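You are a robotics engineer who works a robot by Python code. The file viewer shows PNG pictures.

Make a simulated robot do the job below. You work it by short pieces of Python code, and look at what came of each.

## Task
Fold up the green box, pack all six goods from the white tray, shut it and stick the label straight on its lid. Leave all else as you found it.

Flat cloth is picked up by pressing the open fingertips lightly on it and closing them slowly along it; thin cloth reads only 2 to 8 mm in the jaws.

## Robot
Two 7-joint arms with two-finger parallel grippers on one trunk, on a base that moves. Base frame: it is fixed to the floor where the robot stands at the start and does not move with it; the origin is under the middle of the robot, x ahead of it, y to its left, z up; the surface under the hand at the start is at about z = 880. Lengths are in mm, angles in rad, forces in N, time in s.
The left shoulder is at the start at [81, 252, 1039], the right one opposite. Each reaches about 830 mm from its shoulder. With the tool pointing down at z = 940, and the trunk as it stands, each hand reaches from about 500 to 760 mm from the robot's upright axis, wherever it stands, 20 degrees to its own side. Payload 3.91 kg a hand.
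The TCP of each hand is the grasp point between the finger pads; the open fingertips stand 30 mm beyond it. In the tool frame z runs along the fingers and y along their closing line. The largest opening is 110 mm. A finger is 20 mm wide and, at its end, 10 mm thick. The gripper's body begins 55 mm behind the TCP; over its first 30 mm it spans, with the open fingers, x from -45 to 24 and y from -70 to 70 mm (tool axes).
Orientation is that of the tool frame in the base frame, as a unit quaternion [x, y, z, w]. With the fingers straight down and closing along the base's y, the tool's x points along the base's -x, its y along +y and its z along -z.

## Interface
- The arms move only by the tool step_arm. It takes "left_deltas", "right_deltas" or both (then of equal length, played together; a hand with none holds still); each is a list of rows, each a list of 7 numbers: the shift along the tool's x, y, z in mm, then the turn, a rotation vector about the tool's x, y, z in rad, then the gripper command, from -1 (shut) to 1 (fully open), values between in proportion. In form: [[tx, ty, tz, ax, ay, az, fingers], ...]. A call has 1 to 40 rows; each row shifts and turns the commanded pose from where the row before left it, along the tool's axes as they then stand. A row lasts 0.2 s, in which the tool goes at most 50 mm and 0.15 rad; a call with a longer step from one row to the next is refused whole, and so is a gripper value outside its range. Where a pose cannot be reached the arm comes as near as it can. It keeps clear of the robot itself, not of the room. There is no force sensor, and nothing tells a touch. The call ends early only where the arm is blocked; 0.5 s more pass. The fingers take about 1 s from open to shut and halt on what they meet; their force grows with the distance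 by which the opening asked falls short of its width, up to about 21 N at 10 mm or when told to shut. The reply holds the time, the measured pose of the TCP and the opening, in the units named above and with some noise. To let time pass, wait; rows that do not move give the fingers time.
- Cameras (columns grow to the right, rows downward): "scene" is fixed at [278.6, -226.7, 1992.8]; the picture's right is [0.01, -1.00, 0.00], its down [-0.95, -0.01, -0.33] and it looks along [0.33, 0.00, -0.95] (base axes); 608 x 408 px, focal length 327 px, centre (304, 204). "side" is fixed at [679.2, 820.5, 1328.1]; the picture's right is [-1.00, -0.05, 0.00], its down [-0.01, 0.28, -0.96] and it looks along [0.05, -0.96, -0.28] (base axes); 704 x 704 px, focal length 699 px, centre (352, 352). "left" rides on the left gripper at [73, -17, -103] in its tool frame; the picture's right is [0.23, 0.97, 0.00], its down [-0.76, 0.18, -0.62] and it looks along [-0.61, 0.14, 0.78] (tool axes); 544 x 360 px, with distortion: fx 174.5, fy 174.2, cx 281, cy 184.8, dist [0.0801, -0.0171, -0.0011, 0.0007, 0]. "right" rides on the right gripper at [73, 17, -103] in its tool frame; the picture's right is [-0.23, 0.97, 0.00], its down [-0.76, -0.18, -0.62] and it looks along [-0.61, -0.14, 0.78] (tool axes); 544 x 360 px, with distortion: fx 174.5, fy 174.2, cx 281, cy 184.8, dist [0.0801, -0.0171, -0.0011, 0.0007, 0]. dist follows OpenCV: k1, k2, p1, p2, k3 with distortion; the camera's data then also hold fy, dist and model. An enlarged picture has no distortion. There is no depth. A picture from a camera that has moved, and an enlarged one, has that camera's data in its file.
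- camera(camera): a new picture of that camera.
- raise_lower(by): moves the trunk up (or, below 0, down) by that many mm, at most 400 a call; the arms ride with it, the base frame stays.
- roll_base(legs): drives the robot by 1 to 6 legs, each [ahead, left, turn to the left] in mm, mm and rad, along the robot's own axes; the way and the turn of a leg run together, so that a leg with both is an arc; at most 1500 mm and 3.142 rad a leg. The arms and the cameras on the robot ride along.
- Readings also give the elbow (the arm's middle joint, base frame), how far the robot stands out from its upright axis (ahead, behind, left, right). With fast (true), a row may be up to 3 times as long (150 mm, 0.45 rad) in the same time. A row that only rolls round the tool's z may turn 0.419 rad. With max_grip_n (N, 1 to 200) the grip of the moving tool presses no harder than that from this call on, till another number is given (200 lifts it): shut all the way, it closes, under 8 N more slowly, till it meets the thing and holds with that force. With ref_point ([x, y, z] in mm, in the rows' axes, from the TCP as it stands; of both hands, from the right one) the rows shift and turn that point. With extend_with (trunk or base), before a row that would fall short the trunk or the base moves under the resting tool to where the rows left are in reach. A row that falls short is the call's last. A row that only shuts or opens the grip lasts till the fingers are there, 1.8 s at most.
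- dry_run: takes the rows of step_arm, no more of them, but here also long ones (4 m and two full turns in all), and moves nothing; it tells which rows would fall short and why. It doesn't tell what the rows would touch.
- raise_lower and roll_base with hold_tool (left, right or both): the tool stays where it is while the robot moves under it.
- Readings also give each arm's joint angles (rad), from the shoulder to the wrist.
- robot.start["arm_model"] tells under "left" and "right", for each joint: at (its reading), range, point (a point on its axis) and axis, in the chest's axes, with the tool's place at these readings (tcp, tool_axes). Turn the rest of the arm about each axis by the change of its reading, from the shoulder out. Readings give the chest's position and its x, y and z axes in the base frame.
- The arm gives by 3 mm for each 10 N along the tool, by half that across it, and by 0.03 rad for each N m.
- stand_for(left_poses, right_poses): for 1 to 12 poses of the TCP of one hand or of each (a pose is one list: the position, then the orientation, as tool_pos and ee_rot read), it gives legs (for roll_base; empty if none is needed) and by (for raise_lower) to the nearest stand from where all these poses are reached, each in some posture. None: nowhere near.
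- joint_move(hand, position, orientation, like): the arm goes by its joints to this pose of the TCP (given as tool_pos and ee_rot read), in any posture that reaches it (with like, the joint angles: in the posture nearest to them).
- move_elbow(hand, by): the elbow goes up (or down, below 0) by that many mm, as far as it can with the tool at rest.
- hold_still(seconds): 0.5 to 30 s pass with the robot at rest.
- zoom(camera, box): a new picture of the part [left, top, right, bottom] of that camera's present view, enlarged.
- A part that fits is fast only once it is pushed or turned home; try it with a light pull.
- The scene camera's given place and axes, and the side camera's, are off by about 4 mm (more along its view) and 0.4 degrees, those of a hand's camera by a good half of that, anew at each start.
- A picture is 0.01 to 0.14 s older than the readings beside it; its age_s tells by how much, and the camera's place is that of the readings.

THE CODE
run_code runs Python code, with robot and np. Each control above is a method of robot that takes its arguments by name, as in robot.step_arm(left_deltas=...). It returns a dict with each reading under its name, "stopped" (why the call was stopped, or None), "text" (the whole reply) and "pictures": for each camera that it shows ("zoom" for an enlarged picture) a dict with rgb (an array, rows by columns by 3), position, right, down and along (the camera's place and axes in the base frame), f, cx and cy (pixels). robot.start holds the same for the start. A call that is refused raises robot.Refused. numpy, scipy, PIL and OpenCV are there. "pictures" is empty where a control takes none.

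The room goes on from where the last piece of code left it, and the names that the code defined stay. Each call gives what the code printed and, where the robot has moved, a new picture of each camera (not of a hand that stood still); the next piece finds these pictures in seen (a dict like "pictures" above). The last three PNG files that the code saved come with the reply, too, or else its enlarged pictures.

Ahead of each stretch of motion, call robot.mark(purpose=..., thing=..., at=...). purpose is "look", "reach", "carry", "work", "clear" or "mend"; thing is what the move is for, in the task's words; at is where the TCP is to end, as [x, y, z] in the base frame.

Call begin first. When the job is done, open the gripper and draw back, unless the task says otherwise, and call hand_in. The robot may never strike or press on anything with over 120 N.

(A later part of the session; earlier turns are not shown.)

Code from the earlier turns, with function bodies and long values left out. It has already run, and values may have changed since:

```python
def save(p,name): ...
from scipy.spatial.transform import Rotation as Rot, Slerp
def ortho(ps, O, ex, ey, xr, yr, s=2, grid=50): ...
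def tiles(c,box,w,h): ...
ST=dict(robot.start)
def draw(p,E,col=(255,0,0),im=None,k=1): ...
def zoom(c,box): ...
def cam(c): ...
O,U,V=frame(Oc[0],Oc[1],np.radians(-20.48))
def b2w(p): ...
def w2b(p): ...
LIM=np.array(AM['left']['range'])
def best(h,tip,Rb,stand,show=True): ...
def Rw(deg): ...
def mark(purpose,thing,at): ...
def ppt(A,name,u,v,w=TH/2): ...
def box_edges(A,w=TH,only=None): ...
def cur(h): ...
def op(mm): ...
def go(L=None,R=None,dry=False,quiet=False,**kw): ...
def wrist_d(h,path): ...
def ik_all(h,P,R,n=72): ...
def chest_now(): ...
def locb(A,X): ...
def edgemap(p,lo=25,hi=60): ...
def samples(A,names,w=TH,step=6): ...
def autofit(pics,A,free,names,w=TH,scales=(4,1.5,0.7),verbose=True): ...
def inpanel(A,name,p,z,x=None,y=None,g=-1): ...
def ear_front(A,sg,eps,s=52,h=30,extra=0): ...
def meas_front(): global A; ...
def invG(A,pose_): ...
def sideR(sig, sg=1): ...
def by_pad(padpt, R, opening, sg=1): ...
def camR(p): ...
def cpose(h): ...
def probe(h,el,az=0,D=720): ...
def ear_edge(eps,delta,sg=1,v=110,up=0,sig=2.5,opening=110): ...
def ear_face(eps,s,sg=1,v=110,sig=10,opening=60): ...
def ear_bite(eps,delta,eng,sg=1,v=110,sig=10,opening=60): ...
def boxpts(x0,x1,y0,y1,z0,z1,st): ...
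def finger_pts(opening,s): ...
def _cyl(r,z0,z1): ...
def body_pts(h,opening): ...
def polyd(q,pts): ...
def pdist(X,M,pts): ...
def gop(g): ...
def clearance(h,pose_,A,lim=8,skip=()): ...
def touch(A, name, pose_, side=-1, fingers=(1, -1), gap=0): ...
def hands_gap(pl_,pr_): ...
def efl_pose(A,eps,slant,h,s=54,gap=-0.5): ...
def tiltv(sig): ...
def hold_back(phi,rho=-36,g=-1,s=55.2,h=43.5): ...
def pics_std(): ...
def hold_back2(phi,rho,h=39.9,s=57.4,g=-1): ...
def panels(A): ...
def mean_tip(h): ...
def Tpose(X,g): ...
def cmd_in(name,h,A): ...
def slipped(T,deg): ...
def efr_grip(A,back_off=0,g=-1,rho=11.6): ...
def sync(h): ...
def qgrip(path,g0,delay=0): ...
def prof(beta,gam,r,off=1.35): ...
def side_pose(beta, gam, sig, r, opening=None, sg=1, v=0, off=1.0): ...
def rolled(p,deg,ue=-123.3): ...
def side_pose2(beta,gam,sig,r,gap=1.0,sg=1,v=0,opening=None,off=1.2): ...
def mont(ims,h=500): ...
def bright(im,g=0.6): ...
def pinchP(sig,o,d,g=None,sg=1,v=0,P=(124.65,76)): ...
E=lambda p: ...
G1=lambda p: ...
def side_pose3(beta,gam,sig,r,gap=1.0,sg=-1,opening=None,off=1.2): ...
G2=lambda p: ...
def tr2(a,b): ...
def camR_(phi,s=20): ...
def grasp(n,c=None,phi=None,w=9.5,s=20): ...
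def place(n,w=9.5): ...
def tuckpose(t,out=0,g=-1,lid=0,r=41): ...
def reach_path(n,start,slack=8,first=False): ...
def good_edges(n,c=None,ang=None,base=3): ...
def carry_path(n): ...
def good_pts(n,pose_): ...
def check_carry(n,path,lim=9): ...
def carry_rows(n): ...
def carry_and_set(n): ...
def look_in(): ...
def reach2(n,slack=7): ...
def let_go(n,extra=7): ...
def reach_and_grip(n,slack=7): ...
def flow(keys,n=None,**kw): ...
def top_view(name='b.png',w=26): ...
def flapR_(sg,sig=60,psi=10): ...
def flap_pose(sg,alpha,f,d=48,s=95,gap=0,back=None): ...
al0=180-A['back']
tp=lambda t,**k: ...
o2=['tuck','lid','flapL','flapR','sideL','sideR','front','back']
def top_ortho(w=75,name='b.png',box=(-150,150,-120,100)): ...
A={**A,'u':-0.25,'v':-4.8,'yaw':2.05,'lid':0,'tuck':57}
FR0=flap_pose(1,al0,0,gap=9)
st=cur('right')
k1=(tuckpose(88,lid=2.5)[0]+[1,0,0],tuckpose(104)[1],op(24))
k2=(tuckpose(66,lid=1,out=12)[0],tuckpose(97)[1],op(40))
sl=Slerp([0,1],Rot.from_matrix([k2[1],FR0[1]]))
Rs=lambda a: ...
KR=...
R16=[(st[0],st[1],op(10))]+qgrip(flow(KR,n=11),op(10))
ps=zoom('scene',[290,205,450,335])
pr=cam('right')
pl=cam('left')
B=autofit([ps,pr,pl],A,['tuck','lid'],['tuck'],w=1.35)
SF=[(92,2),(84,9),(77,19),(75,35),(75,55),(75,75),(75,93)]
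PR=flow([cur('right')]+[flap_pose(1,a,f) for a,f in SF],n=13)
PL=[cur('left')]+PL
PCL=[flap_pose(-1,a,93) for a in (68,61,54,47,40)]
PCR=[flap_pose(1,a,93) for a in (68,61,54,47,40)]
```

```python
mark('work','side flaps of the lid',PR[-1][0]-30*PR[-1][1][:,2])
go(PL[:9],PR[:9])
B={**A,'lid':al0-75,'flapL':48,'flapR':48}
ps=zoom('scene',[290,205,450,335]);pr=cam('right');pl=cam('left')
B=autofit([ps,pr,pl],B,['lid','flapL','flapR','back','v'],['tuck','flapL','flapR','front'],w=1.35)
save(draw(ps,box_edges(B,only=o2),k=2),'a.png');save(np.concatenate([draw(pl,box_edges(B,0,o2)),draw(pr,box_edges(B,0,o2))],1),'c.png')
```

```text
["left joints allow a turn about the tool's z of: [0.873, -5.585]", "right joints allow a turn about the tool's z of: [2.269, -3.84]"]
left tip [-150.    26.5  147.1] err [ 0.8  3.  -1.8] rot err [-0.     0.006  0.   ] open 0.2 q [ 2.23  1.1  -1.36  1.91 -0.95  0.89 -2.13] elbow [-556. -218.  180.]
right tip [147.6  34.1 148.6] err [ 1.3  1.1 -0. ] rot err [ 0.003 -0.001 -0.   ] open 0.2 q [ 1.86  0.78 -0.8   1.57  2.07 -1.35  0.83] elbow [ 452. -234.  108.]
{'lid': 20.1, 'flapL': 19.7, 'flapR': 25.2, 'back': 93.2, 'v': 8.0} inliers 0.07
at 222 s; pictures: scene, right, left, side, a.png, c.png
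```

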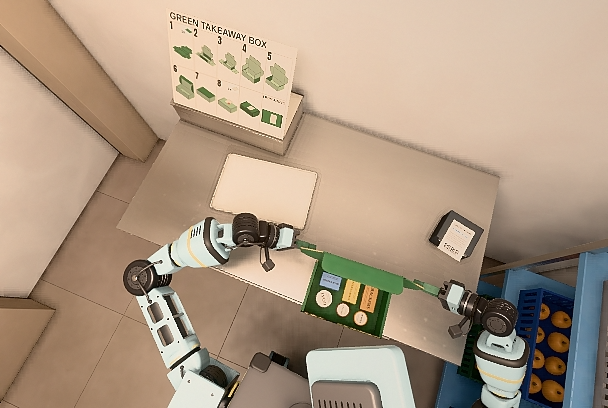

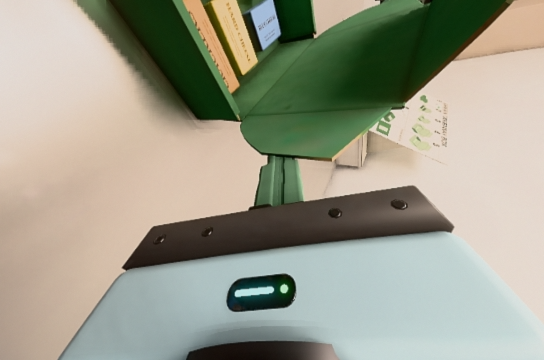

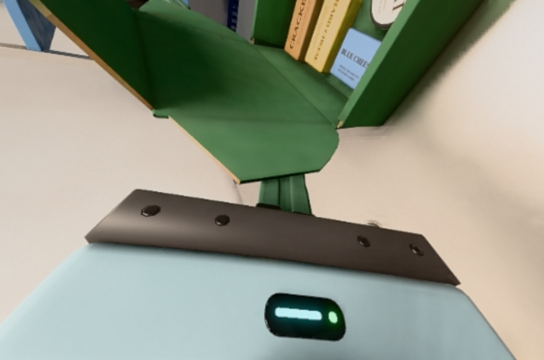

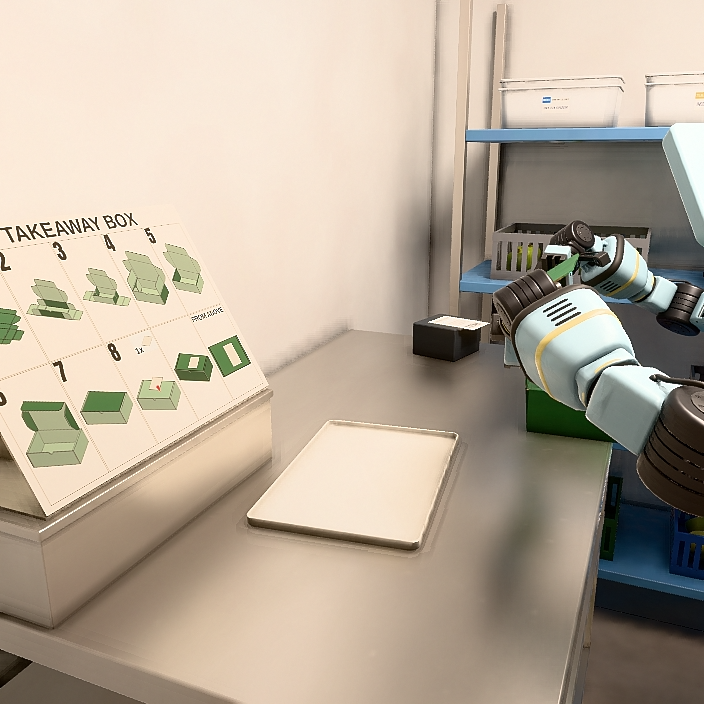

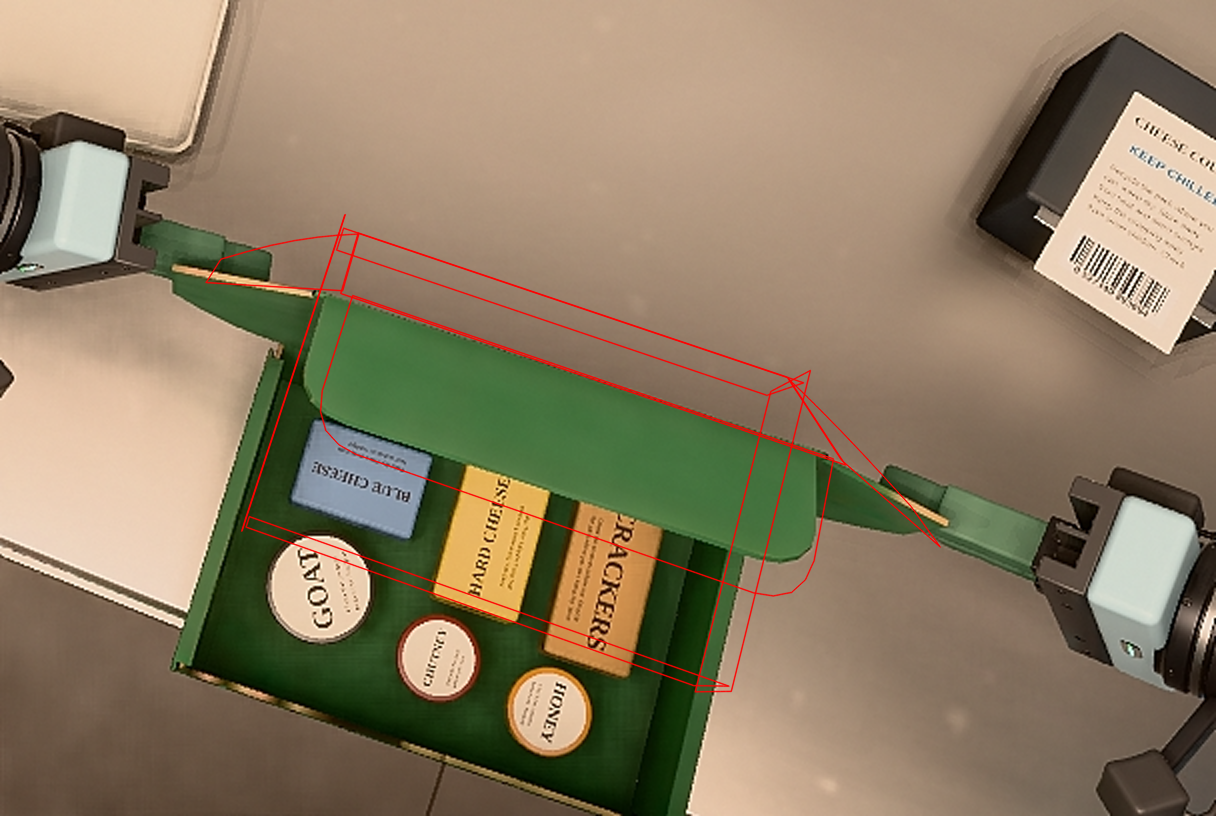

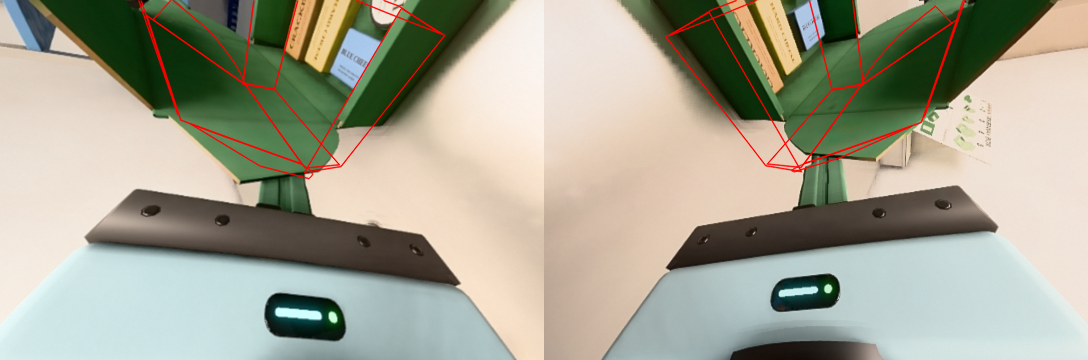

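```python
save(ortho(tiles('scene',[285,235,420,345],70,58),b2w([0,0,75]),U,V,(-160,160),(-180,50),s=4,grid=25),'b.png')
B={**A,'u':-4,'v':-68,'lid':3,'flapL':4,'flapR':4}
ps=zoom('scene',[280,220,450,350])
B=autofit([ps,pr,pl],B,['lid','flapL','flapR','v','u','yaw'],['tuck','flapL','flapR','front','sideL','sideR'],w=1.35,scales=(3,1.5,0.7))
save(draw(ps,box_edges(B,only=o2),k=2),'a.png');save(np.concatenate([draw(pl,box_edges(B,0,o2)),draw(pr,box_edges(B,0,o2))],1),'c.png')
```

```text
{'lid': 6.2, 'flapL': 7.4, 'flapR': 8.2, 'v': -65.2, 'u': -8.0, 'yaw': 2.9} inliers 0.23
at 222 s; pictures: b.png, a.png, c.png
```

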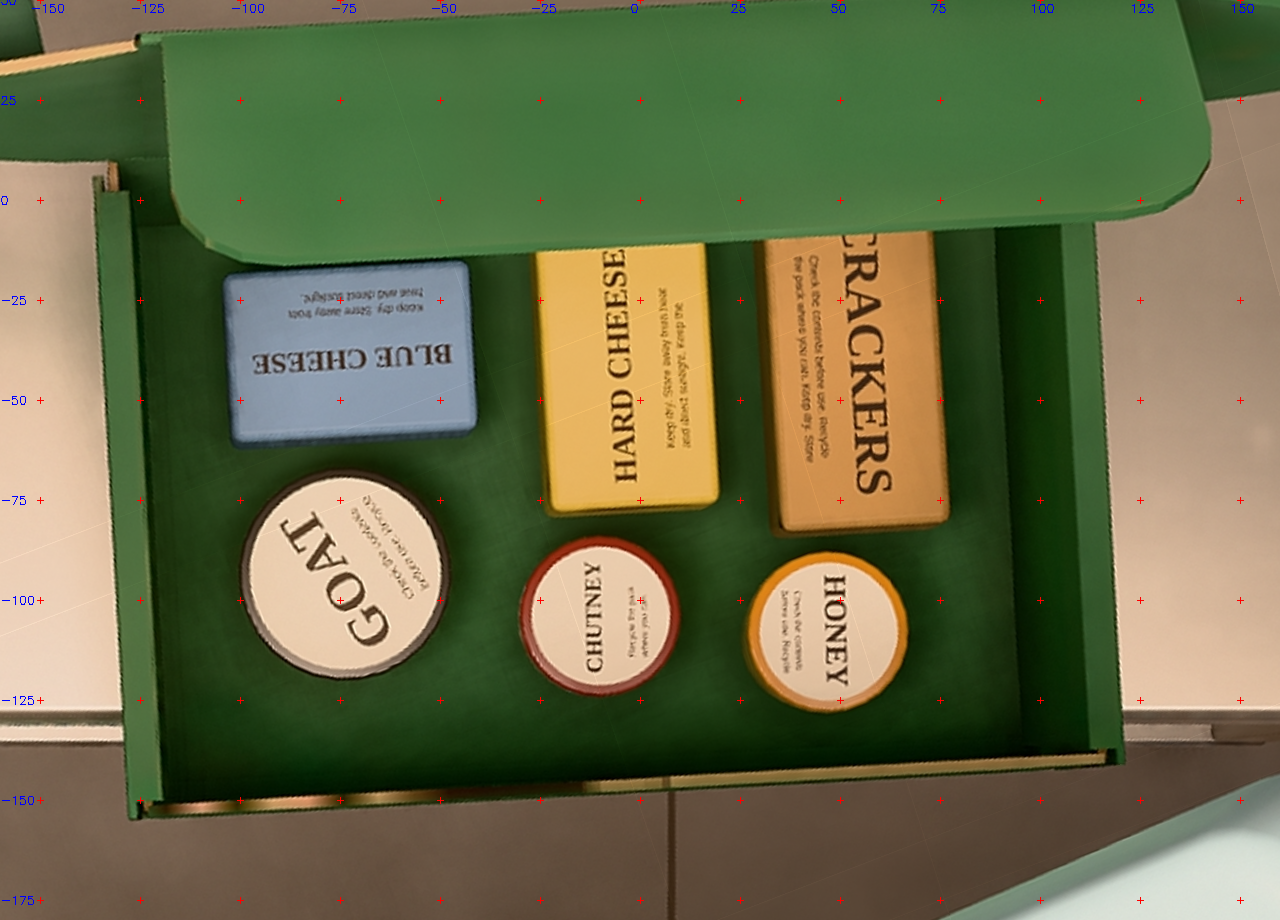

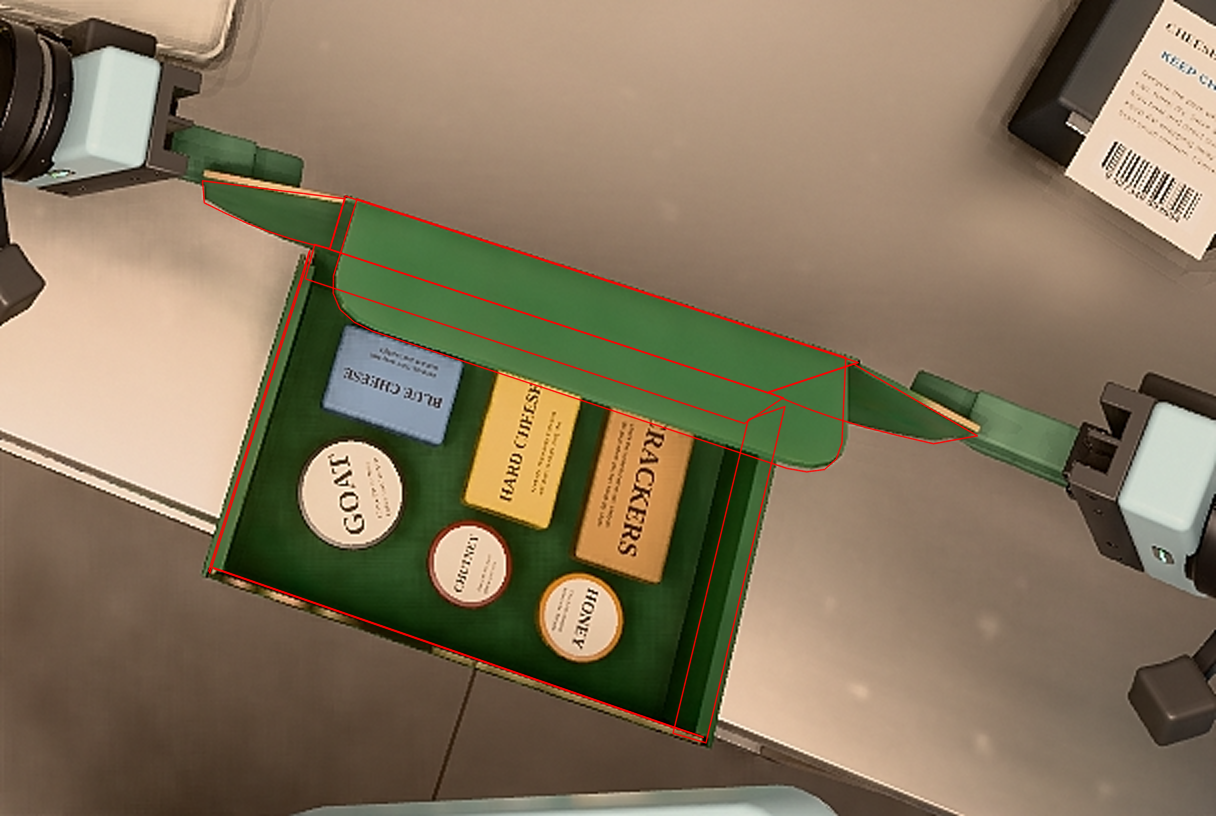

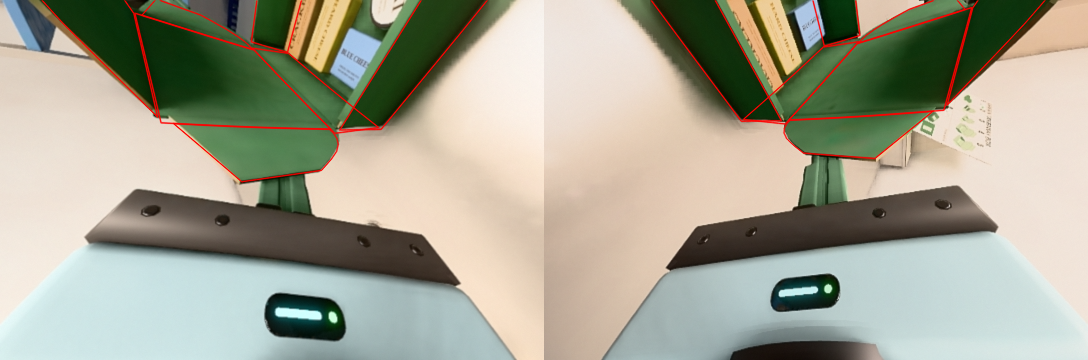

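```python
A={**A,'u':-7.4,'v':-66.7,'yaw':3.0,'lid':0.5,'flapL':0,'flapR':0,'tuck':57}
S70,C70=np.sin(np.radians(70)),np.cos(np.radians(70))
def fpinch(B,sg,f,out=0,g=-1,lift=0):
    n='flapR' if sg>0 else 'flapL';z=np.array([-sg*S70,-C70,0]);x=np.array([-sg*C70,S70,0])
    p=inpanel({**B,n:f},n,np.array([sg*(112.7+43),152+105,1.35])-10*x-out*z,z,x=x,g=g);return p[0]+[0,0,lift],p[1],p[2]
PRE={sg:fpinch(A,sg,0,out=38,g=op(30)) for sg in(1,-1)}
RG={}
for h,sg in(('left',-1),('right',1)):
    st=cur(h);sl=Slerp([0,1],Rot.from_matrix([st[1],PRE[sg][1]]));Rs=lambda a:sl(a).as_matrix()
    k1=(st[0]+[sg*8,17,2],Rs(0.03),-1);k2=(np.array([PRE[sg][0][0]+sg*4,PRE[sg][0][1]+14,168]),Rs(0.35),op(6))
    RG[h]=qgrip(flow([st,k1,k2,PRE[sg]],n=14),-1)
    for i,p in enumerate(RG[h]): print(h,i,p[0].round(0),round(gop(p[2])),clearance(h,p,A,lim=8))
A1={**A,'u':0,'v':50,'yaw':0,'lid':0.5}
def mixA(a): return {**A,**{k:A[k]+(A1[k]-A[k])*a for k in('u','v','yaw')}}
def fold_keys(sg): return [fpinch(mixA(a),sg,f,lift=l) for a,f,l in((0,0,0),(0.08,0,1.5),(0.3,5,2),(0.55,20,2),(0.8,40,2),(1,58,1),(1,66,0))]
FK={h:flow(fold_keys(sg),n=13) for h,sg in(('left',-1),('right',1))}
t=go(RG['left']+flow([PRE[-1],fpinch(A,-1,0)],n=3)+FK['left'],RG['right']+flow([PRE[1],fpinch(A,1,0)],n=3)+FK['right'],dry=True)
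for h,sg in(('left',-1),('right',1)):
    for B_,f in((A,0),(A1,66)):
        p=fpinch(B_,sg,f);print(h,f,p[0].round(0),wrist_d(h,[p]),clearance(h,p,{**B_,'flapL':f,'flapR':f},lim=15));best(h,p[0],p[1],())
```

```text
left 0 [-157.   39.  150.] 0 {'f+:flapL': 1.7, 'f-:flapL': 0.8}
left 1 [-169.   40.  154.] 0 {'f+:flapL': 6.4, 'f-:flapL': 6.4}
left 2 [-187.   38.  159.] 0 {'f+:flapL': 7.6}
left 3 [-202.   35.  163.] 4 {}
left 4 [-211.   32.  167.] 4 {}
left 5 [-211.   30.  170.] 8 {}
left 6 [-211.   28.  173.] 8 {}
left 7 [-211.   26.  175.] 14 {}
left 8 [-210.   25.  177.] 14 {}
left 9 [-210.   23.  179.] 21 {}
left 10 [-209.   21.  181.] 21 {}
left 11 [-208.   19.  182.] 27 {}
left 12 [-207.   18.  182.] 27 {}
left 13 [-207.   18.  182.] 30 {}
right 0 [152.  48. 150.] 0 {'f+:flapR': -0.7, 'f-:flapR': -0.0}
right 1 [162.  51. 153.] 0 {'f+:flapR': 4.2, 'f-:flapR': 3.8}
right 2 [173.  52. 158.] 0 {}
right 3 [182.  52. 163.] 4 {}
right 4 [186.  52. 167.] 4 {}
right 5 [186.  52. 170.] 8 {}
right 6 [186.  51. 173.] 8 {}
right 7 [186.  50. 175.] 14 {}
right 8 [186.  49. 177.] 14 {}
right 9 [185.  47. 179.] 21 {}
right 10 [185.  44. 181.] 21 {}
right 11 [184.  42. 182.] 27 {}
right 12 [183.  39. 182.] 27 {}
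right 13 [182.  38. 182.] 30 {}
left 30 rows, max 20.5 0.132
right 30 rows, max 19.7 0.131
every row is in reach
left 0 [-171.   19.  169.] [450.] {'f+:flapL': -1.4, 'f-:flapL': -1.4}
    left + 0.73 [ 1.75  1.   -0.75  1.78 -0.86  1.15 -0.68] [-540. -206.  101.]
    left - 0.54 [ 1.75  1.   -0.75  1.78  2.28 -1.15  2.46] [-540. -206.  101.]
left 66 [-132.  101.  173.] [361.] {'f+:flapL': -1.3, 'f-:flapL': -1.3}
    left + 0.37 [ 1.88  0.74 -0.88  2.14 -2.38  1.36  0.88] [-473. -145.  106.]
    left - 0.37 [ 1.88  0.74 -0.88  2.14  0.76 -1.36 -2.26] [-473. -145.  106.]
right 0 [147.  35. 169.] [539.] {'f+:flapR': -1.3, 'f-:flapR': -1.3}
    right + 0.7 [ 2.23  0.81 -1.42  1.34 -0.43  1.31 -1.15] [ 456. -231.  182.]
    right - 0.52 [ 1.91  0.7  -0.85  1.34  2.34 -1.47  2.22] [ 434. -214.  111.]
right 66 [132. 101. 173.] [395.] {'f+:flapR': -1.3, 'f-:flapR': -1.3}
    right + 0.51 [ 2.42  0.87 -1.56  2.01 -2.16  0.82  0.97] [ 468. -252.  221.]
    right - 0.51 [ 2.42  0.87 -1.56  2.01  0.98 -0.82 -2.17] [ 468. -252.  221.]
at 222 s; pictures: scene, side
```

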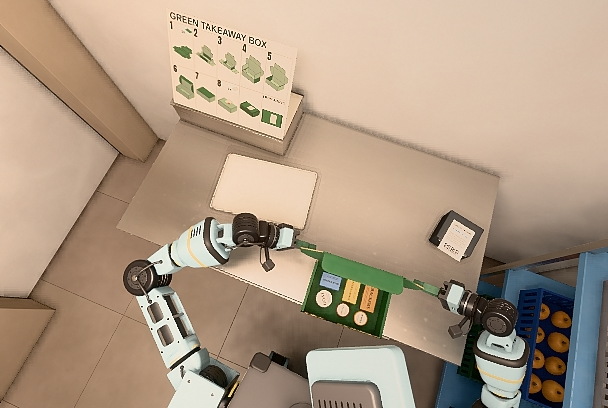

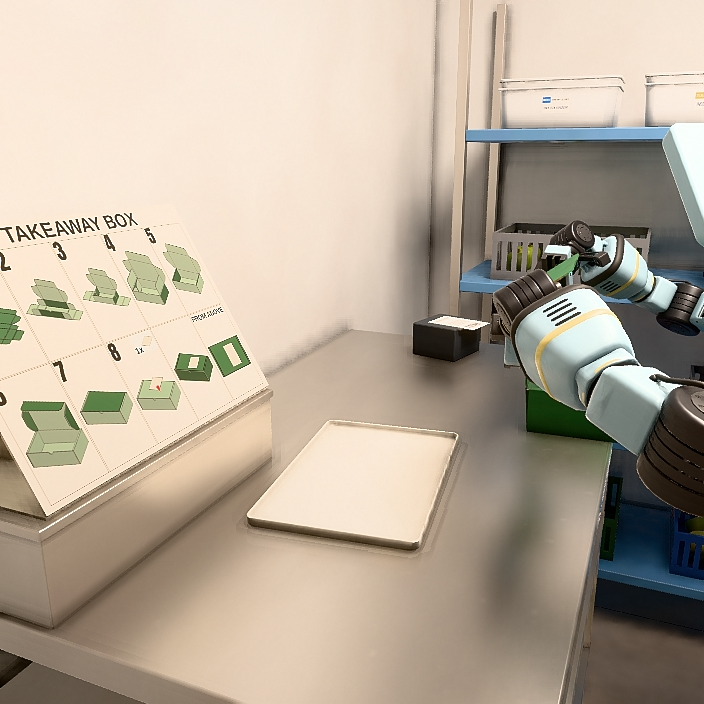

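```python
cp,ca=chest_now()
def sols(h,p,sign):
    P=p[0]-30*p[1][:,2];return [(m,q,cp+ca@E) for m,q,E in ik_all(h,ca.T@(P-cp),ca.T@p[1]) if (q[5]>0)==sign and m>0]
for k in fold_keys(1)[2:]:
    print(k[0].round(0))
    for m,q,E in sols('right',k,False)[::3]:
        if q[1]<1.5 and q[0]>0: print('   ',round(m,2),q.round(2),E.round(0))
```

```text
[150.  64. 172.]
    0.02 [ 2.83  0.58 -2.54  1.29 -2.71 -1.24  1.46] [ 404. -237.  319.]
    0.09 [ 2.31  0.8  -1.56  1.29  2.77 -1.22  1.97] [ 452. -229.  199.]
    0.34 [ 2.11  0.77 -1.19  1.29  2.52 -1.3   2.12] [ 447. -221.  157.]
    0.55 [ 1.88  0.65 -0.76  1.29  2.21 -1.45  2.28] [ 423. -205.  105.]
    0.41 [ 1.78  0.53 -0.49  1.29  2.01 -1.59  2.36] [ 395. -192.   75.]
    0.26 [ 1.72  0.39 -0.25  1.29  1.81 -1.75  2.42] [ 359. -179.   53.]
    0.1 [ 1.69  0.24 -0.03  1.29  1.61 -1.91  2.44] [ 318. -166.   41.]
    0.02 [ 2.83 -0.18  2.54  1.29 -1.56 -1.95  1.02] [ 196. -185.  346.]
[151.  79. 173.]
    0.15 [ 2.44  0.9  -1.71  1.51  2.71 -0.87  2.14] [ 474. -259.  219.]
    0.45 [ 2.16  0.88 -1.3   1.51  2.41 -0.98  2.33] [ 473. -249.  169.]
    0.53 [ 1.93  0.81 -0.92  1.51  2.16 -1.12  2.47] [ 459. -236.  121.]
    0.44 [ 1.77  0.68 -0.62  1.51  1.94 -1.28  2.57] [ 433. -220.   80.]
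    0.39 [ 1.67  0.53 -0.36  1.51  1.74 -1.46  2.62] [ 397. -204.   47.]
    0.36 [ 1.62  0.36 -0.14  1.51  1.56 -1.65  2.63] [ 353. -188.   25.]
    0.18 [ 1.61  0.19  0.05  1.51  1.37 -1.83  2.61] [ 305. -173.   16.]
    0.03 [ 2.82 -0.37  2.32  1.51 -1.27 -1.93  1.09] [ 137. -190.  339.]
    0.01 [ 2.94 -0.24  2.55  1.51 -1.46 -1.74  1.05] [ 173. -207.  372.]
[146.  92. 174.]
    0.13 [ 2.84  0.87 -2.2   1.78  2.7  -0.36  2.41] [ 470. -291.  292.]
    0.2 [ 2.55  0.95 -1.79  1.78  2.18 -0.49  2.81] [ 486. -281.  236.]
    0.03 [ 2.21  0.95 -1.34  1.78  1.88 -0.68  2.98] [ 487. -268.  177.]
    0.04 [ 1.55  0.37 -0.17  1.78  1.23 -1.51  2.96] [ 353. -199.    5.]
    0.12 [ 1.53  0.17  0.01  1.78  1.07 -1.7   2.88] [ 297. -184.   -9.]
    0.13 [ 1.55 -0.02  0.18  1.78  0.89 -1.88  2.76] [ 238. -172.   -7.]
[137. 105. 174.]
    0.14 [ 2.83  0.84 -2.1   1.94  1.21 -0.39 -2.25] [ 462. -283.  297.]
    0.45 [ 2.52  0.91 -1.7   1.94  1.22 -0.6  -2.41] [ 476. -268.  236.]
    0.46 [ 2.18  0.89 -1.28  1.94  1.18 -0.81 -2.54] [ 475. -252.  174.]
    0.31 [ 1.83  0.75 -0.81  1.94  1.09 -1.08 -2.7 ] [ 447. -229.   96.]
    0.19 [ 1.67  0.59 -0.55  1.94  1.   -1.27 -2.82] [ 409. -213.   47.]
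    0.05 [ 1.57  0.4  -0.34  1.94  0.89 -1.45 -2.95] [ 358. -199.    9.]
    0.13 [ 1.5  -0.15  0.11  1.94  0.48 -1.83  2.88] [ 194. -178.  -18.]
    0.05 [ 1.54 -0.35  0.28  1.94  0.28 -1.91  2.66] [ 132. -178.    1.]
[132. 101. 173.]
    0.05 [ 2.91  0.76 -2.18  2.01  0.91 -0.51 -1.81] [ 443. -280.  324.]
    0.33 [ 2.64  0.85 -1.83  2.01  0.98 -0.7  -2.05] [ 464. -264.  263.]
    0.51 [ 2.31  0.86 -1.43  2.01  0.98 -0.89 -2.22] [ 468. -246.  200.]
    0.51 [ 2.01  0.79 -1.06  2.01  0.94 -1.07 -2.38] [ 455. -229.  137.]
    0.51 [ 1.85  0.71 -0.85  2.01  0.9  -1.19 -2.48] [ 437. -219.   99.]
    0.36 [ 1.68  0.55 -0.59  2.01  0.81 -1.37 -2.64] [ 397. -204.   47.]
    0.19 [ 1.57  0.36 -0.39  2.01  0.7  -1.52 -2.81] [ 346. -193.    8.]
    0.01 [ 1.51  0.16 -0.22  2.01  0.57 -1.66 -2.99] [ 285. -186.  -18.]
    0.07 [ 1.49 -0.33  0.14  2.01  0.17 -1.86  2.79] [ 133. -187.  -14.]
at 222 s; pictures: none, as the robot has not moved
```

```python
def fpinch(B,sg,f,out=0,g=-1,lift=0):
    n='flapR' if sg>0 else 'flapL';z=np.array([-sg*S70,-C70,0]);x=np.array([-sg*C70,S70,0])
    p=inpanel({**B,n:f},n,np.array([sg*(112.7+43),152+105,1.35])-10*x-out*z,z,x=-sg*x,g=g);return p[0]+[0,0,lift],p[1],p[2]
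def fpush(B,sg,f,psi,o,alpha):
    n='flapR' if sg>0 else 'flapL';R=fpinch(B,sg,psi)[1]
    C=ppt({**B,n:f,'lid':180-B['back']-alpha},n,sg*(112.7+43),152+105,0.2)
    up=R[:,0]*np.sign(R[2,0]);yr=R[:,1]*np.sign(R[:,1]@[sg,1,0])
    return C-10*up-o/2*yr,R,op(o)
aU=180-A1['back']-A1['lid']
def fold_keys(sg): return [fpinch(mixA(a),sg,f,lift=l) for a,f,l in((0,0,0),(0.08,0,1.5),(0.3,5,2),(0.55,22,2),(0.8,45,2),(1,66,1),(1,78,0))]
PUSH=[(82,66,14,aU),(88,50,30,aU-2),(93,35,48,aU-7),(93,27,60,78),(93,25,60,66),(93,25,60,55),(93,25,60,45),(93,25,60,36)]
def armclear(h,q_E,p):
    E=q_E;W=p[0]-220*p[1][:,2];X=np.linspace(E,W,12);dv=np.maximum(-128-X[:,1],0);du=np.maximum(X[:,0]-385,0)
    return round(float((np.sqrt(dv**2+du**2+np.maximum(X[:,2],0)**2)-62).min()))
def pick(h,p,sign):
    S=[s for s in sols(h,p,sign) if s[1][1]<1.6 and s[1][0]>0]
    if not S: return 'NONE'
    S.sort(key=lambda s:np.sum(1/(np.minimum(s[1]-(LIM[:,0]),LIM[:,1]-s[1])+0.05)));m,q,E=S[0]
    return round(m,2),q.round(2),E.round(0),armclear(h,E,p)
for h,sg in(('left',-1),('right',1)):
    print(h,'now',pick(h,cur(h),sg<0),w2b(ST[h+'_elbow']).round(0))
    for k in fold_keys(sg)[::2]: print(h,k[0].round(0),pick(h,k,sg<0))
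    for f,ps_,o,al in PUSH:
        k=fpush(A1,sg,f,ps_,o,al);print(h,k[0].round(0),pick(h,k,sg<0),clearance(h,k,{**A1,'flapL':f,'flapR':f,'lid':180-A1['back']-al},lim=9))
```

```text
left now (np.float64(0.59), array([ 1.82,  0.99, -0.81,  1.92, -1.18,  1.1 , -1.99]), array([-537., -200.,  112.]), 71) [-556. -218.  180.]
left [-171.   19.  169.] (np.float64(0.73), array([ 1.75,  1.  , -0.75,  1.78, -0.86,  1.15, -0.68]), array([-540., -206.,  101.]), 66)
left [-167.   52.  172.] (np.float64(0.81), array([ 1.8 ,  0.95, -0.79,  1.7 , -0.93,  1.13, -0.65]), array([-528., -192.,  105.]), 61)
left [-148.   86.  174.] (np.float64(0.44), array([ 1.83,  0.94, -0.82,  2.08, -1.91,  0.98,  0.45]), array([-525., -188.,  110.]), 63)
left [-122.   98.  173.] (np.float64(0.37), array([ 2.31,  0.73, -1.39,  2.14, -2.42,  1.42,  1.32]), array([-465., -138.,  204.]), 142)
left [-115.   96.  173.] (np.float64(0.37), array([ 2.11,  0.79, -1.16,  2.15, -2.35,  1.26,  1.06]), array([-482., -146.,  159.]), 98) {'f+:flapL': 6.0, 'f-:flapL': -0.2}
left [-106.   85.  173.] (np.float64(0.41), array([ 1.92,  0.83, -0.94,  2.11, -2.12,  1.06,  0.69]), array([-497., -160.,  120.]), 62) {'f-:flapL': -0.2}
left [-101.   66.  170.] (np.float64(0.47), array([ 1.88,  0.89, -0.91,  2.05, -1.77,  0.89,  0.31]), array([-512., -175.,  114.]), 62) {'f-:flapL': -0.2}
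left [-101.   43.  161.] (np.float64(0.46), array([ 1.77,  0.91, -0.81,  2.05, -1.59,  0.89,  0.1 ]), array([-517., -183.,   95.]), 48) {'f-:flapL': -0.2}
left [-102.   24.  146.] (np.float64(0.4), array([ 1.7 ,  0.94, -0.78,  2.11, -1.58,  0.87,  0.07]), array([-525., -195.,   85.]), 46) {'f-:flapL': -0.2}
left [-102.   11.  128.] (np.float64(0.34), array([ 1.72,  1.  , -0.87,  2.17, -1.59,  0.78,  0.09]), array([-539., -208.,   93.]), 60) {'f-:flapL': -0.2}
left [-102.    2.  111.] (np.float64(0.3), array([ 1.64,  1.01, -0.84,  2.21, -1.64,  0.76,  0.1 ]), array([-542., -216.,   81.]), 56) {'f-:flapL': -0.2}
left [-102.   -4.   94.] (np.float64(0.27), array([ 1.57,  1.02, -0.82,  2.24, -1.68,  0.75,  0.1 ]), array([-544., -223.,   69.]), 51) {'f-:flapL': -0.2, 'f-:sideL': 6.2, 'f-:spL': 4.9, 'f-:inL': 6.6}
right now (np.float64(0.65), array([ 1.85,  0.77, -0.79,  1.58,  2.07, -1.36,  0.84]), array([ 452., -233.,  104.]), 90) [ 452. -234.  108.]
right [147.  35. 169.] (np.float64(0.45), array([ 1.81,  0.62, -0.65,  1.34,  2.2 , -1.56, -0.85]), array([ 417., -205.,   87.]), 56)
right [150.  64. 172.] (np.float64(0.51), array([ 1.84,  0.62, -0.67,  1.29,  2.14, -1.5 , -0.83]), array([ 415., -201.,   94.]), 59)
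right [143.  89. 174.] (np.float64(0.66), array([ 1.81,  0.82, -0.78,  1.86,  1.46, -0.98,  0.08]), array([ 463., -246.,   98.]), 96)
right [122.  98. 173.] (np.float64(0.46), array([ 2.  ,  0.67, -1.04,  2.06,  0.71, -1.36,  0.97]), array([ 423., -201.,  131.]), 93)
right [115.  96. 173.] (np.float64(0.48), array([ 1.9 ,  0.7 , -0.91,  2.03,  0.87, -1.2 ,  0.73]), array([ 433., -213.,  109.]), 84) {'f+:flapR': 6.0, 'f-:flapR': -0.2}
right [106.  85. 173.] (np.float64(0.56), array([ 1.82,  0.73, -0.79,  1.95,  1.2 , -1.05,  0.35]), array([ 442., -225.,   91.]), 78) {'f-:flapR': -0.2}
right [101.  66. 170.] (np.float64(0.65), array([ 1.78,  0.75, -0.75,  1.86,  1.56, -1.  , -0.04]), array([ 447., -233.,   85.]), 77) {'f-:flapR': -0.2}
right [101.  43. 161.] (np.float64(0.65), array([ 1.7 ,  0.74, -0.67,  1.86,  1.71, -1.06, -0.21]), array([ 447., -239.,   67.]), 67) {'f-:flapR': -0.2}
right [102.  24. 146.] (np.float64(0.6), array([ 1.64,  0.78, -0.64,  1.92,  1.74, -1.05, -0.25]), array([ 454., -252.,   56.]), 65) {'f-:flapR': -0.2}
right [102.  11. 128.] (np.float64(0.53), array([ 1.63,  0.85, -0.71,  1.98,  1.77, -0.96, -0.25]), array([ 470., -270.,   61.]), 74) {'f-:flapR': -0.2}
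right [102.   2. 111.] (np.float64(0.49), array([ 1.56,  0.87, -0.69,  2.02,  1.74, -0.94, -0.26]), array([ 473., -280.,   49.]), 68) {'f-:flapR': -0.2}
right [102.  -4.  94.] (np.float64(0.46), array([ 1.49,  0.88, -0.67,  2.05,  1.72, -0.93, -0.27]), array([ 474., -289.,   38.]), 60) {'f-:flapR': -0.2, 'f-:sideR': 6.2, 'f-:spR': 4.9, 'f-:inR': 6.6}
at 222 s; pictures: none, as the robot has not moved
```

```python
PRE={sg:fpinch(A,sg,0,out=38,g=op(30)) for sg in(1,-1)}
for h,sg in(('left',-1),('right',1)):
    st=cur(h);sl=Slerp([0,1],Rot.from_matrix([st[1],PRE[sg][1]]));Rs=lambda a:sl(a).as_matrix()
    k1=(st[0]+[sg*5,19,1],Rs(0.02),-1);k2=(np.array([PRE[sg][0][0]+sg*2,PRE[sg][0][1]+18,168]),Rs(0.35),op(6))
    RG[h]=qgrip(flow([st,k1,k2,PRE[sg]],n=15),-1)
    print(h,len(RG[h]),[clearance(h,p,A,lim=5) for p in RG[h][:5]])
t=go(RG['left'],RG['right'],dry=True)
assert 'every row' in t
mark('mend','side flaps of the lid',PRE[1][0]-30*PRE[1][1][:,2])
go(RG['left'],RG['right'])
ps=zoom('scene',[280,220,450,350]);pr=cam('right');pl=cam('left')
B=autofit([ps],A,['lid','flapL','flapR'],['tuck','flapL','flapR'],w=1.35,scales=(3,1.5,0.7))
save(draw(ps,box_edges(B,only=o2),k=2),'a.png');save(np.concatenate([draw(pl,box_edges(B,1.35,o2)),draw(pr,box_edges(B,1.35,o2))],1),'c.png')
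save(ortho(tiles('scene',[285,235,420,345],70,58),b2w([0,0,75]),U,V,(-160,160),(-180,50),s=3,grid=25),'b.png')
print((mean_tip('left')[0]-cur('left')[0]).round(1),(mean_tip('right')[0]-cur('right')[0]).round(1))
```

```text
left 15 [{'f+:flapL': 1.7, 'f-:flapL': 0.7}, {}, {}, {}, {}]
right 15 [{'f+:flapR': -0.8, 'f-:flapR': 0.2}, {'f+:flapR': 4.2}, {}, {}, {}]
left 15 rows, max 17.0 0.123
right 15 rows, max 15.9 0.123
every row is in reach
["left joints allow a turn about the tool's z of: [2.269, -4.189]", "right joints allow a turn about the tool's z of: [4.189, -2.269]"]
left tip [-207.6   19.1  181.2] err [-0.7  1.3 -1. ] rot err [-0.     0.005 -0.001] open 29.0 q [ 2.28  1.18 -1.45  1.74 -0.48  1.06 -0.98] elbow [-571. -243.  183.]
right tip [181.2  41.5 183.9] err [-1.   3.3  1.6] rot err [ 0.005 -0.003 -0.001] open 29.1 q [ 1.81  0.59 -0.51  1.25  2.13 -1.7  -0.85] elbow [ 409. -200.   88.]
{'lid': 1.6, 'flapL': 5.4, 'flapR': 3.7} inliers 0.61
[-0.7  1.  -1.2] [-0.3  2.4  1. ]
at 225 s; pictures: scene, right, left, side, a.png, c.png, b.png
```

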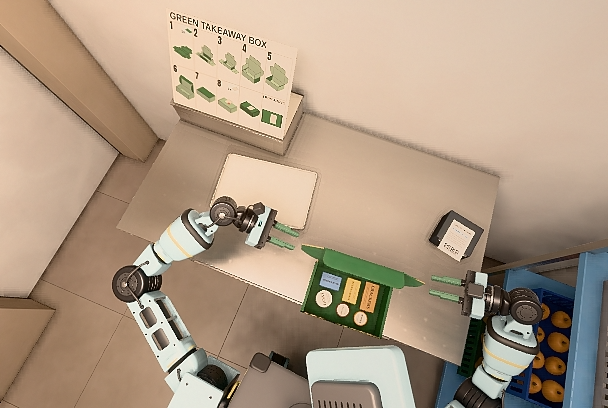

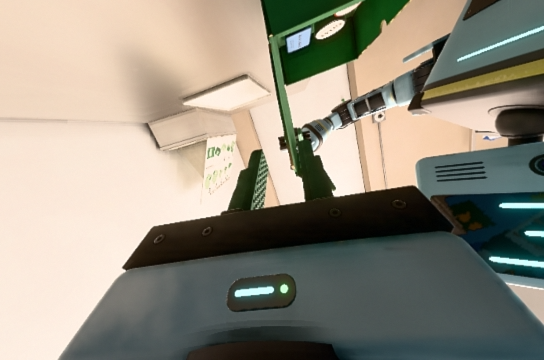

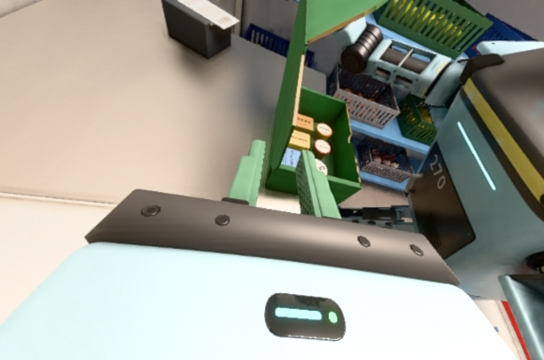

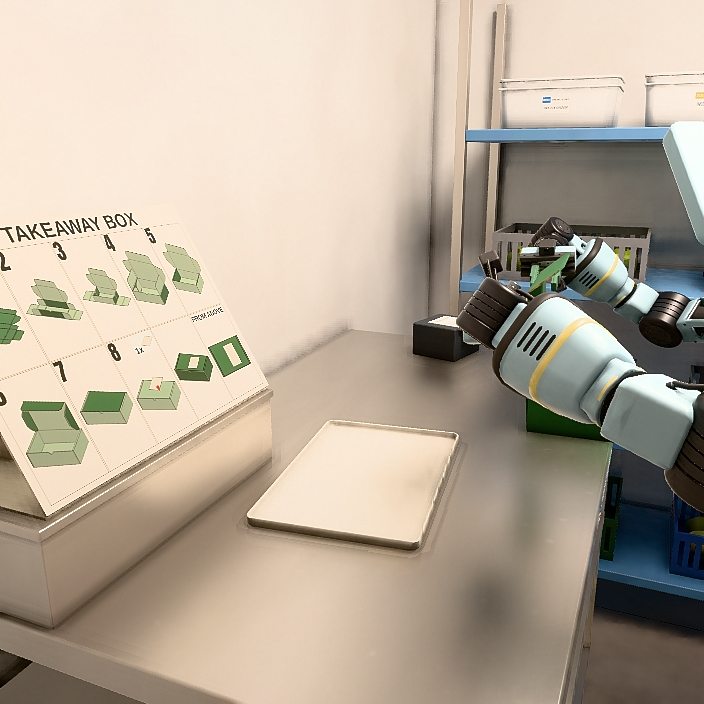

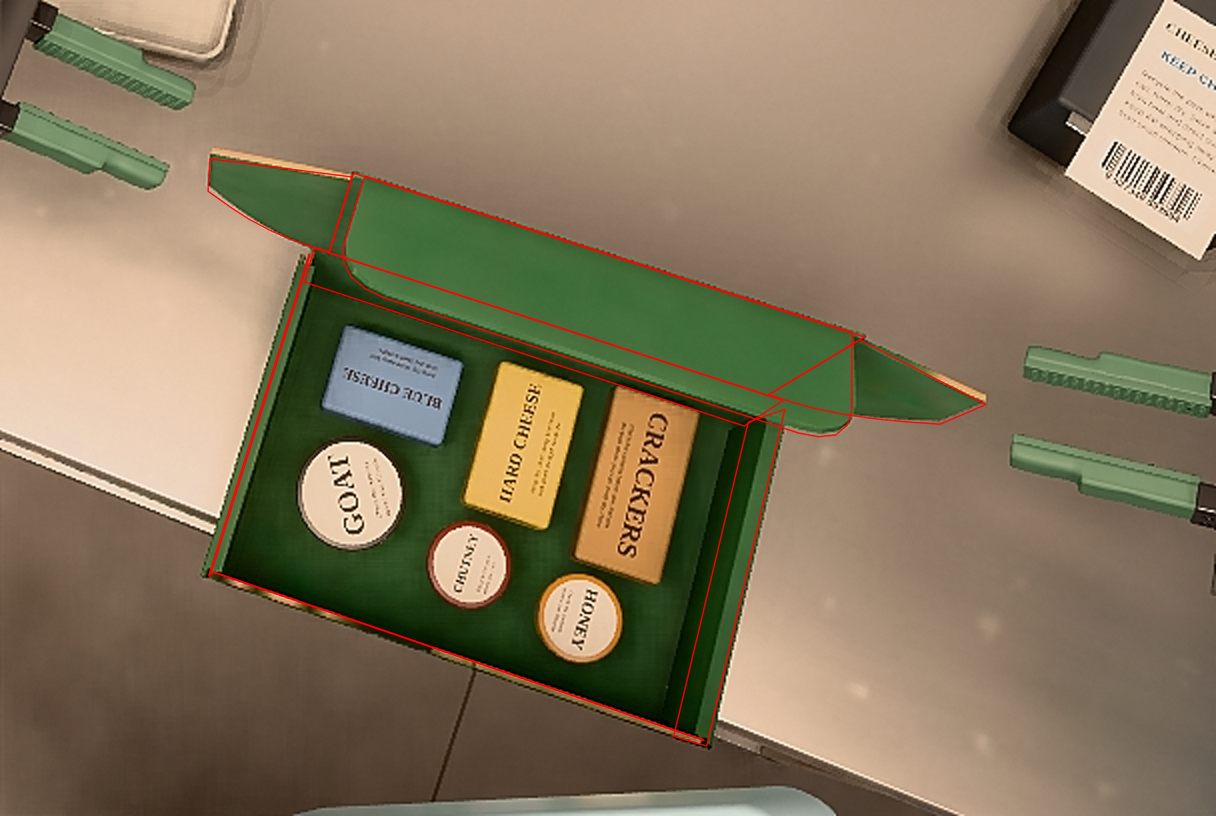

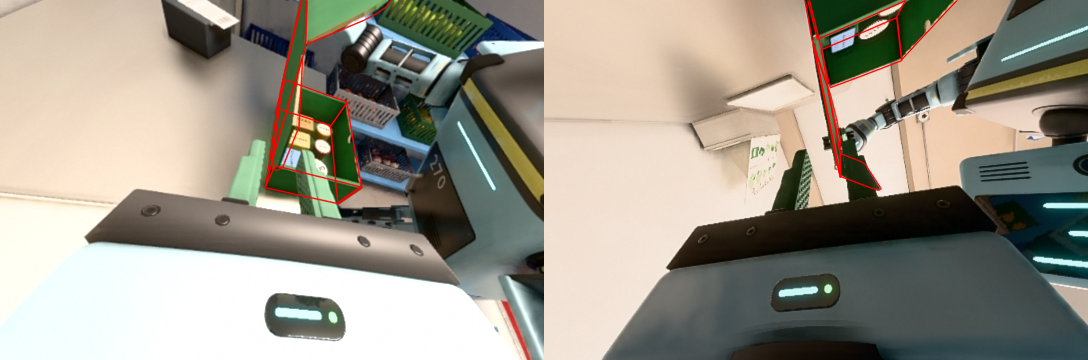

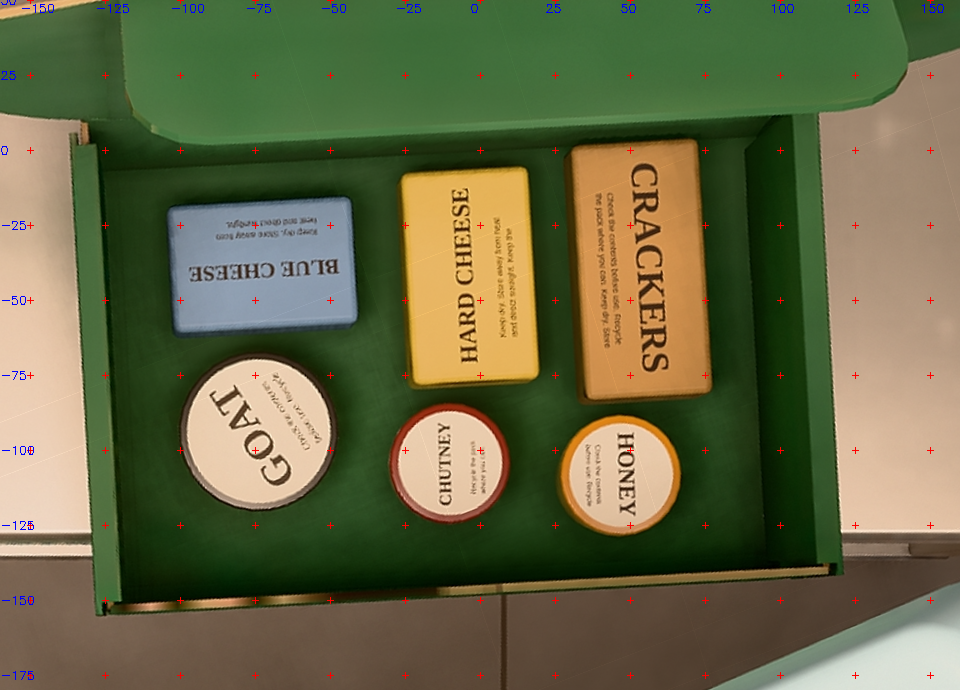

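```python
sync('left');sync('right');A={**A,'lid':1.6};A1={**A1,'lid':1.6};aU=180-A1['back']-A1['lid']
IN={h:flow([cur(h),fpinch(A,sg,3,out=20,g=op(30)),fpinch(A,sg,3,g=op(30))],n=4) for h,sg in(('left',-1),('right',1))}
def fold_keys(sg): return [fpinch(mixA(a),sg,f,lift=l) for a,f,l in((0,3,0),(0.08,3,1.5),(0.3,7,2),(0.55,22,2),(0.8,45,2),(1,66,1),(1,78,0))]
FK={h:flow(fold_keys(sg),n=18) for h,sg in(('left',-1),('right',1))}
t=go(IN['left']+FK['left'],IN['right']+FK['right'],dry=True);assert 'every row' in t
mark('mend','side flaps of the lid',IN['right'][-1][0]-30*IN['right'][-1][1][:,2])
go(IN['left'],IN['right'],quiet=True)
go([fpinch(A,-1,3)],[fpinch(A,1,3)])
assert 1<ST['left_opening']<4.5 and 1<ST['right_opening']<4.5
mark('work','side flaps of the lid',FK['right'][-1][0]-30*FK['right'][-1][1][:,2])
go(FK['left'],FK['right'])
B={**A1,'flapL':78,'flapR':78}
ps=zoom('scene',[290,190,460,320]);pr=cam('right');pl=cam('left')
save(draw(ps,box_edges(B,only=o2),k=2),'a.png');save(np.concatenate([draw(pl,box_edges(B,1.35,o2)),draw(pr,box_edges(B,1.35,o2))],1),'c.png')
save(ortho(tiles('scene',[295,215,430,325],70,58),b2w([0,0,75]),U,V,(-160,160),(-60,170),s=4,grid=25),'b.png')
```

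```text
left 22 rows, max 19.1 0.081
right 22 rows, max 16.2 0.086
every row is in reach
["left joints allow a turn about the tool's z of: [2.269, -4.189]", "right joints allow a turn about the tool's z of: [4.189, -2.269]"]
["left joints allow a turn about the tool's z of: [2.269, -4.189]", "right joints allow a turn about the tool's z of: [4.189, -2.269]"]
left tip [-170.2   13.8  169.5] err [ 0.7 -0.5 -0.1] rot err [-0.001  0.003  0.002] open 2.0 q [ 2.32  1.16 -1.51  1.85 -0.54  0.88 -0.9 ] elbow [-570. -235.  187.]
right tip [147.1  30.2 170.8] err [ 0.3 -0.7  1.2] rot err [ 0.002 -0.003  0.   ] open 1.9 q [ 1.73  0.61 -0.52  1.44  2.09 -1.55 -0.77] elbow [ 414. -209.   67.]
["left joints allow a turn about the tool's z of: [4.712, -2.269]", "right joints allow a turn about the tool's z of: [3.142, -4.538]"]
left tip [-122.    97.7  173.9] err [0.4 1.1 1.5] rot err [ 0.007 -0.002  0.002] open 2.5 q [ 2.58  0.74 -1.72  2.16 -2.39  1.26  1.51] elbow [-471. -156.  268.]
right tip [122.2  95.6 174.1] err [-0.2 -1.   1.7] rot err [ 0.005 -0.003 -0.004] open 2.0 q [ 1.82  0.57 -0.83  2.08  0.61 -1.46  0.84] elbow [ 401. -197.   84.]
at 231 s; pictures: scene, right, left, side, a.png, c.png, b.png
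```

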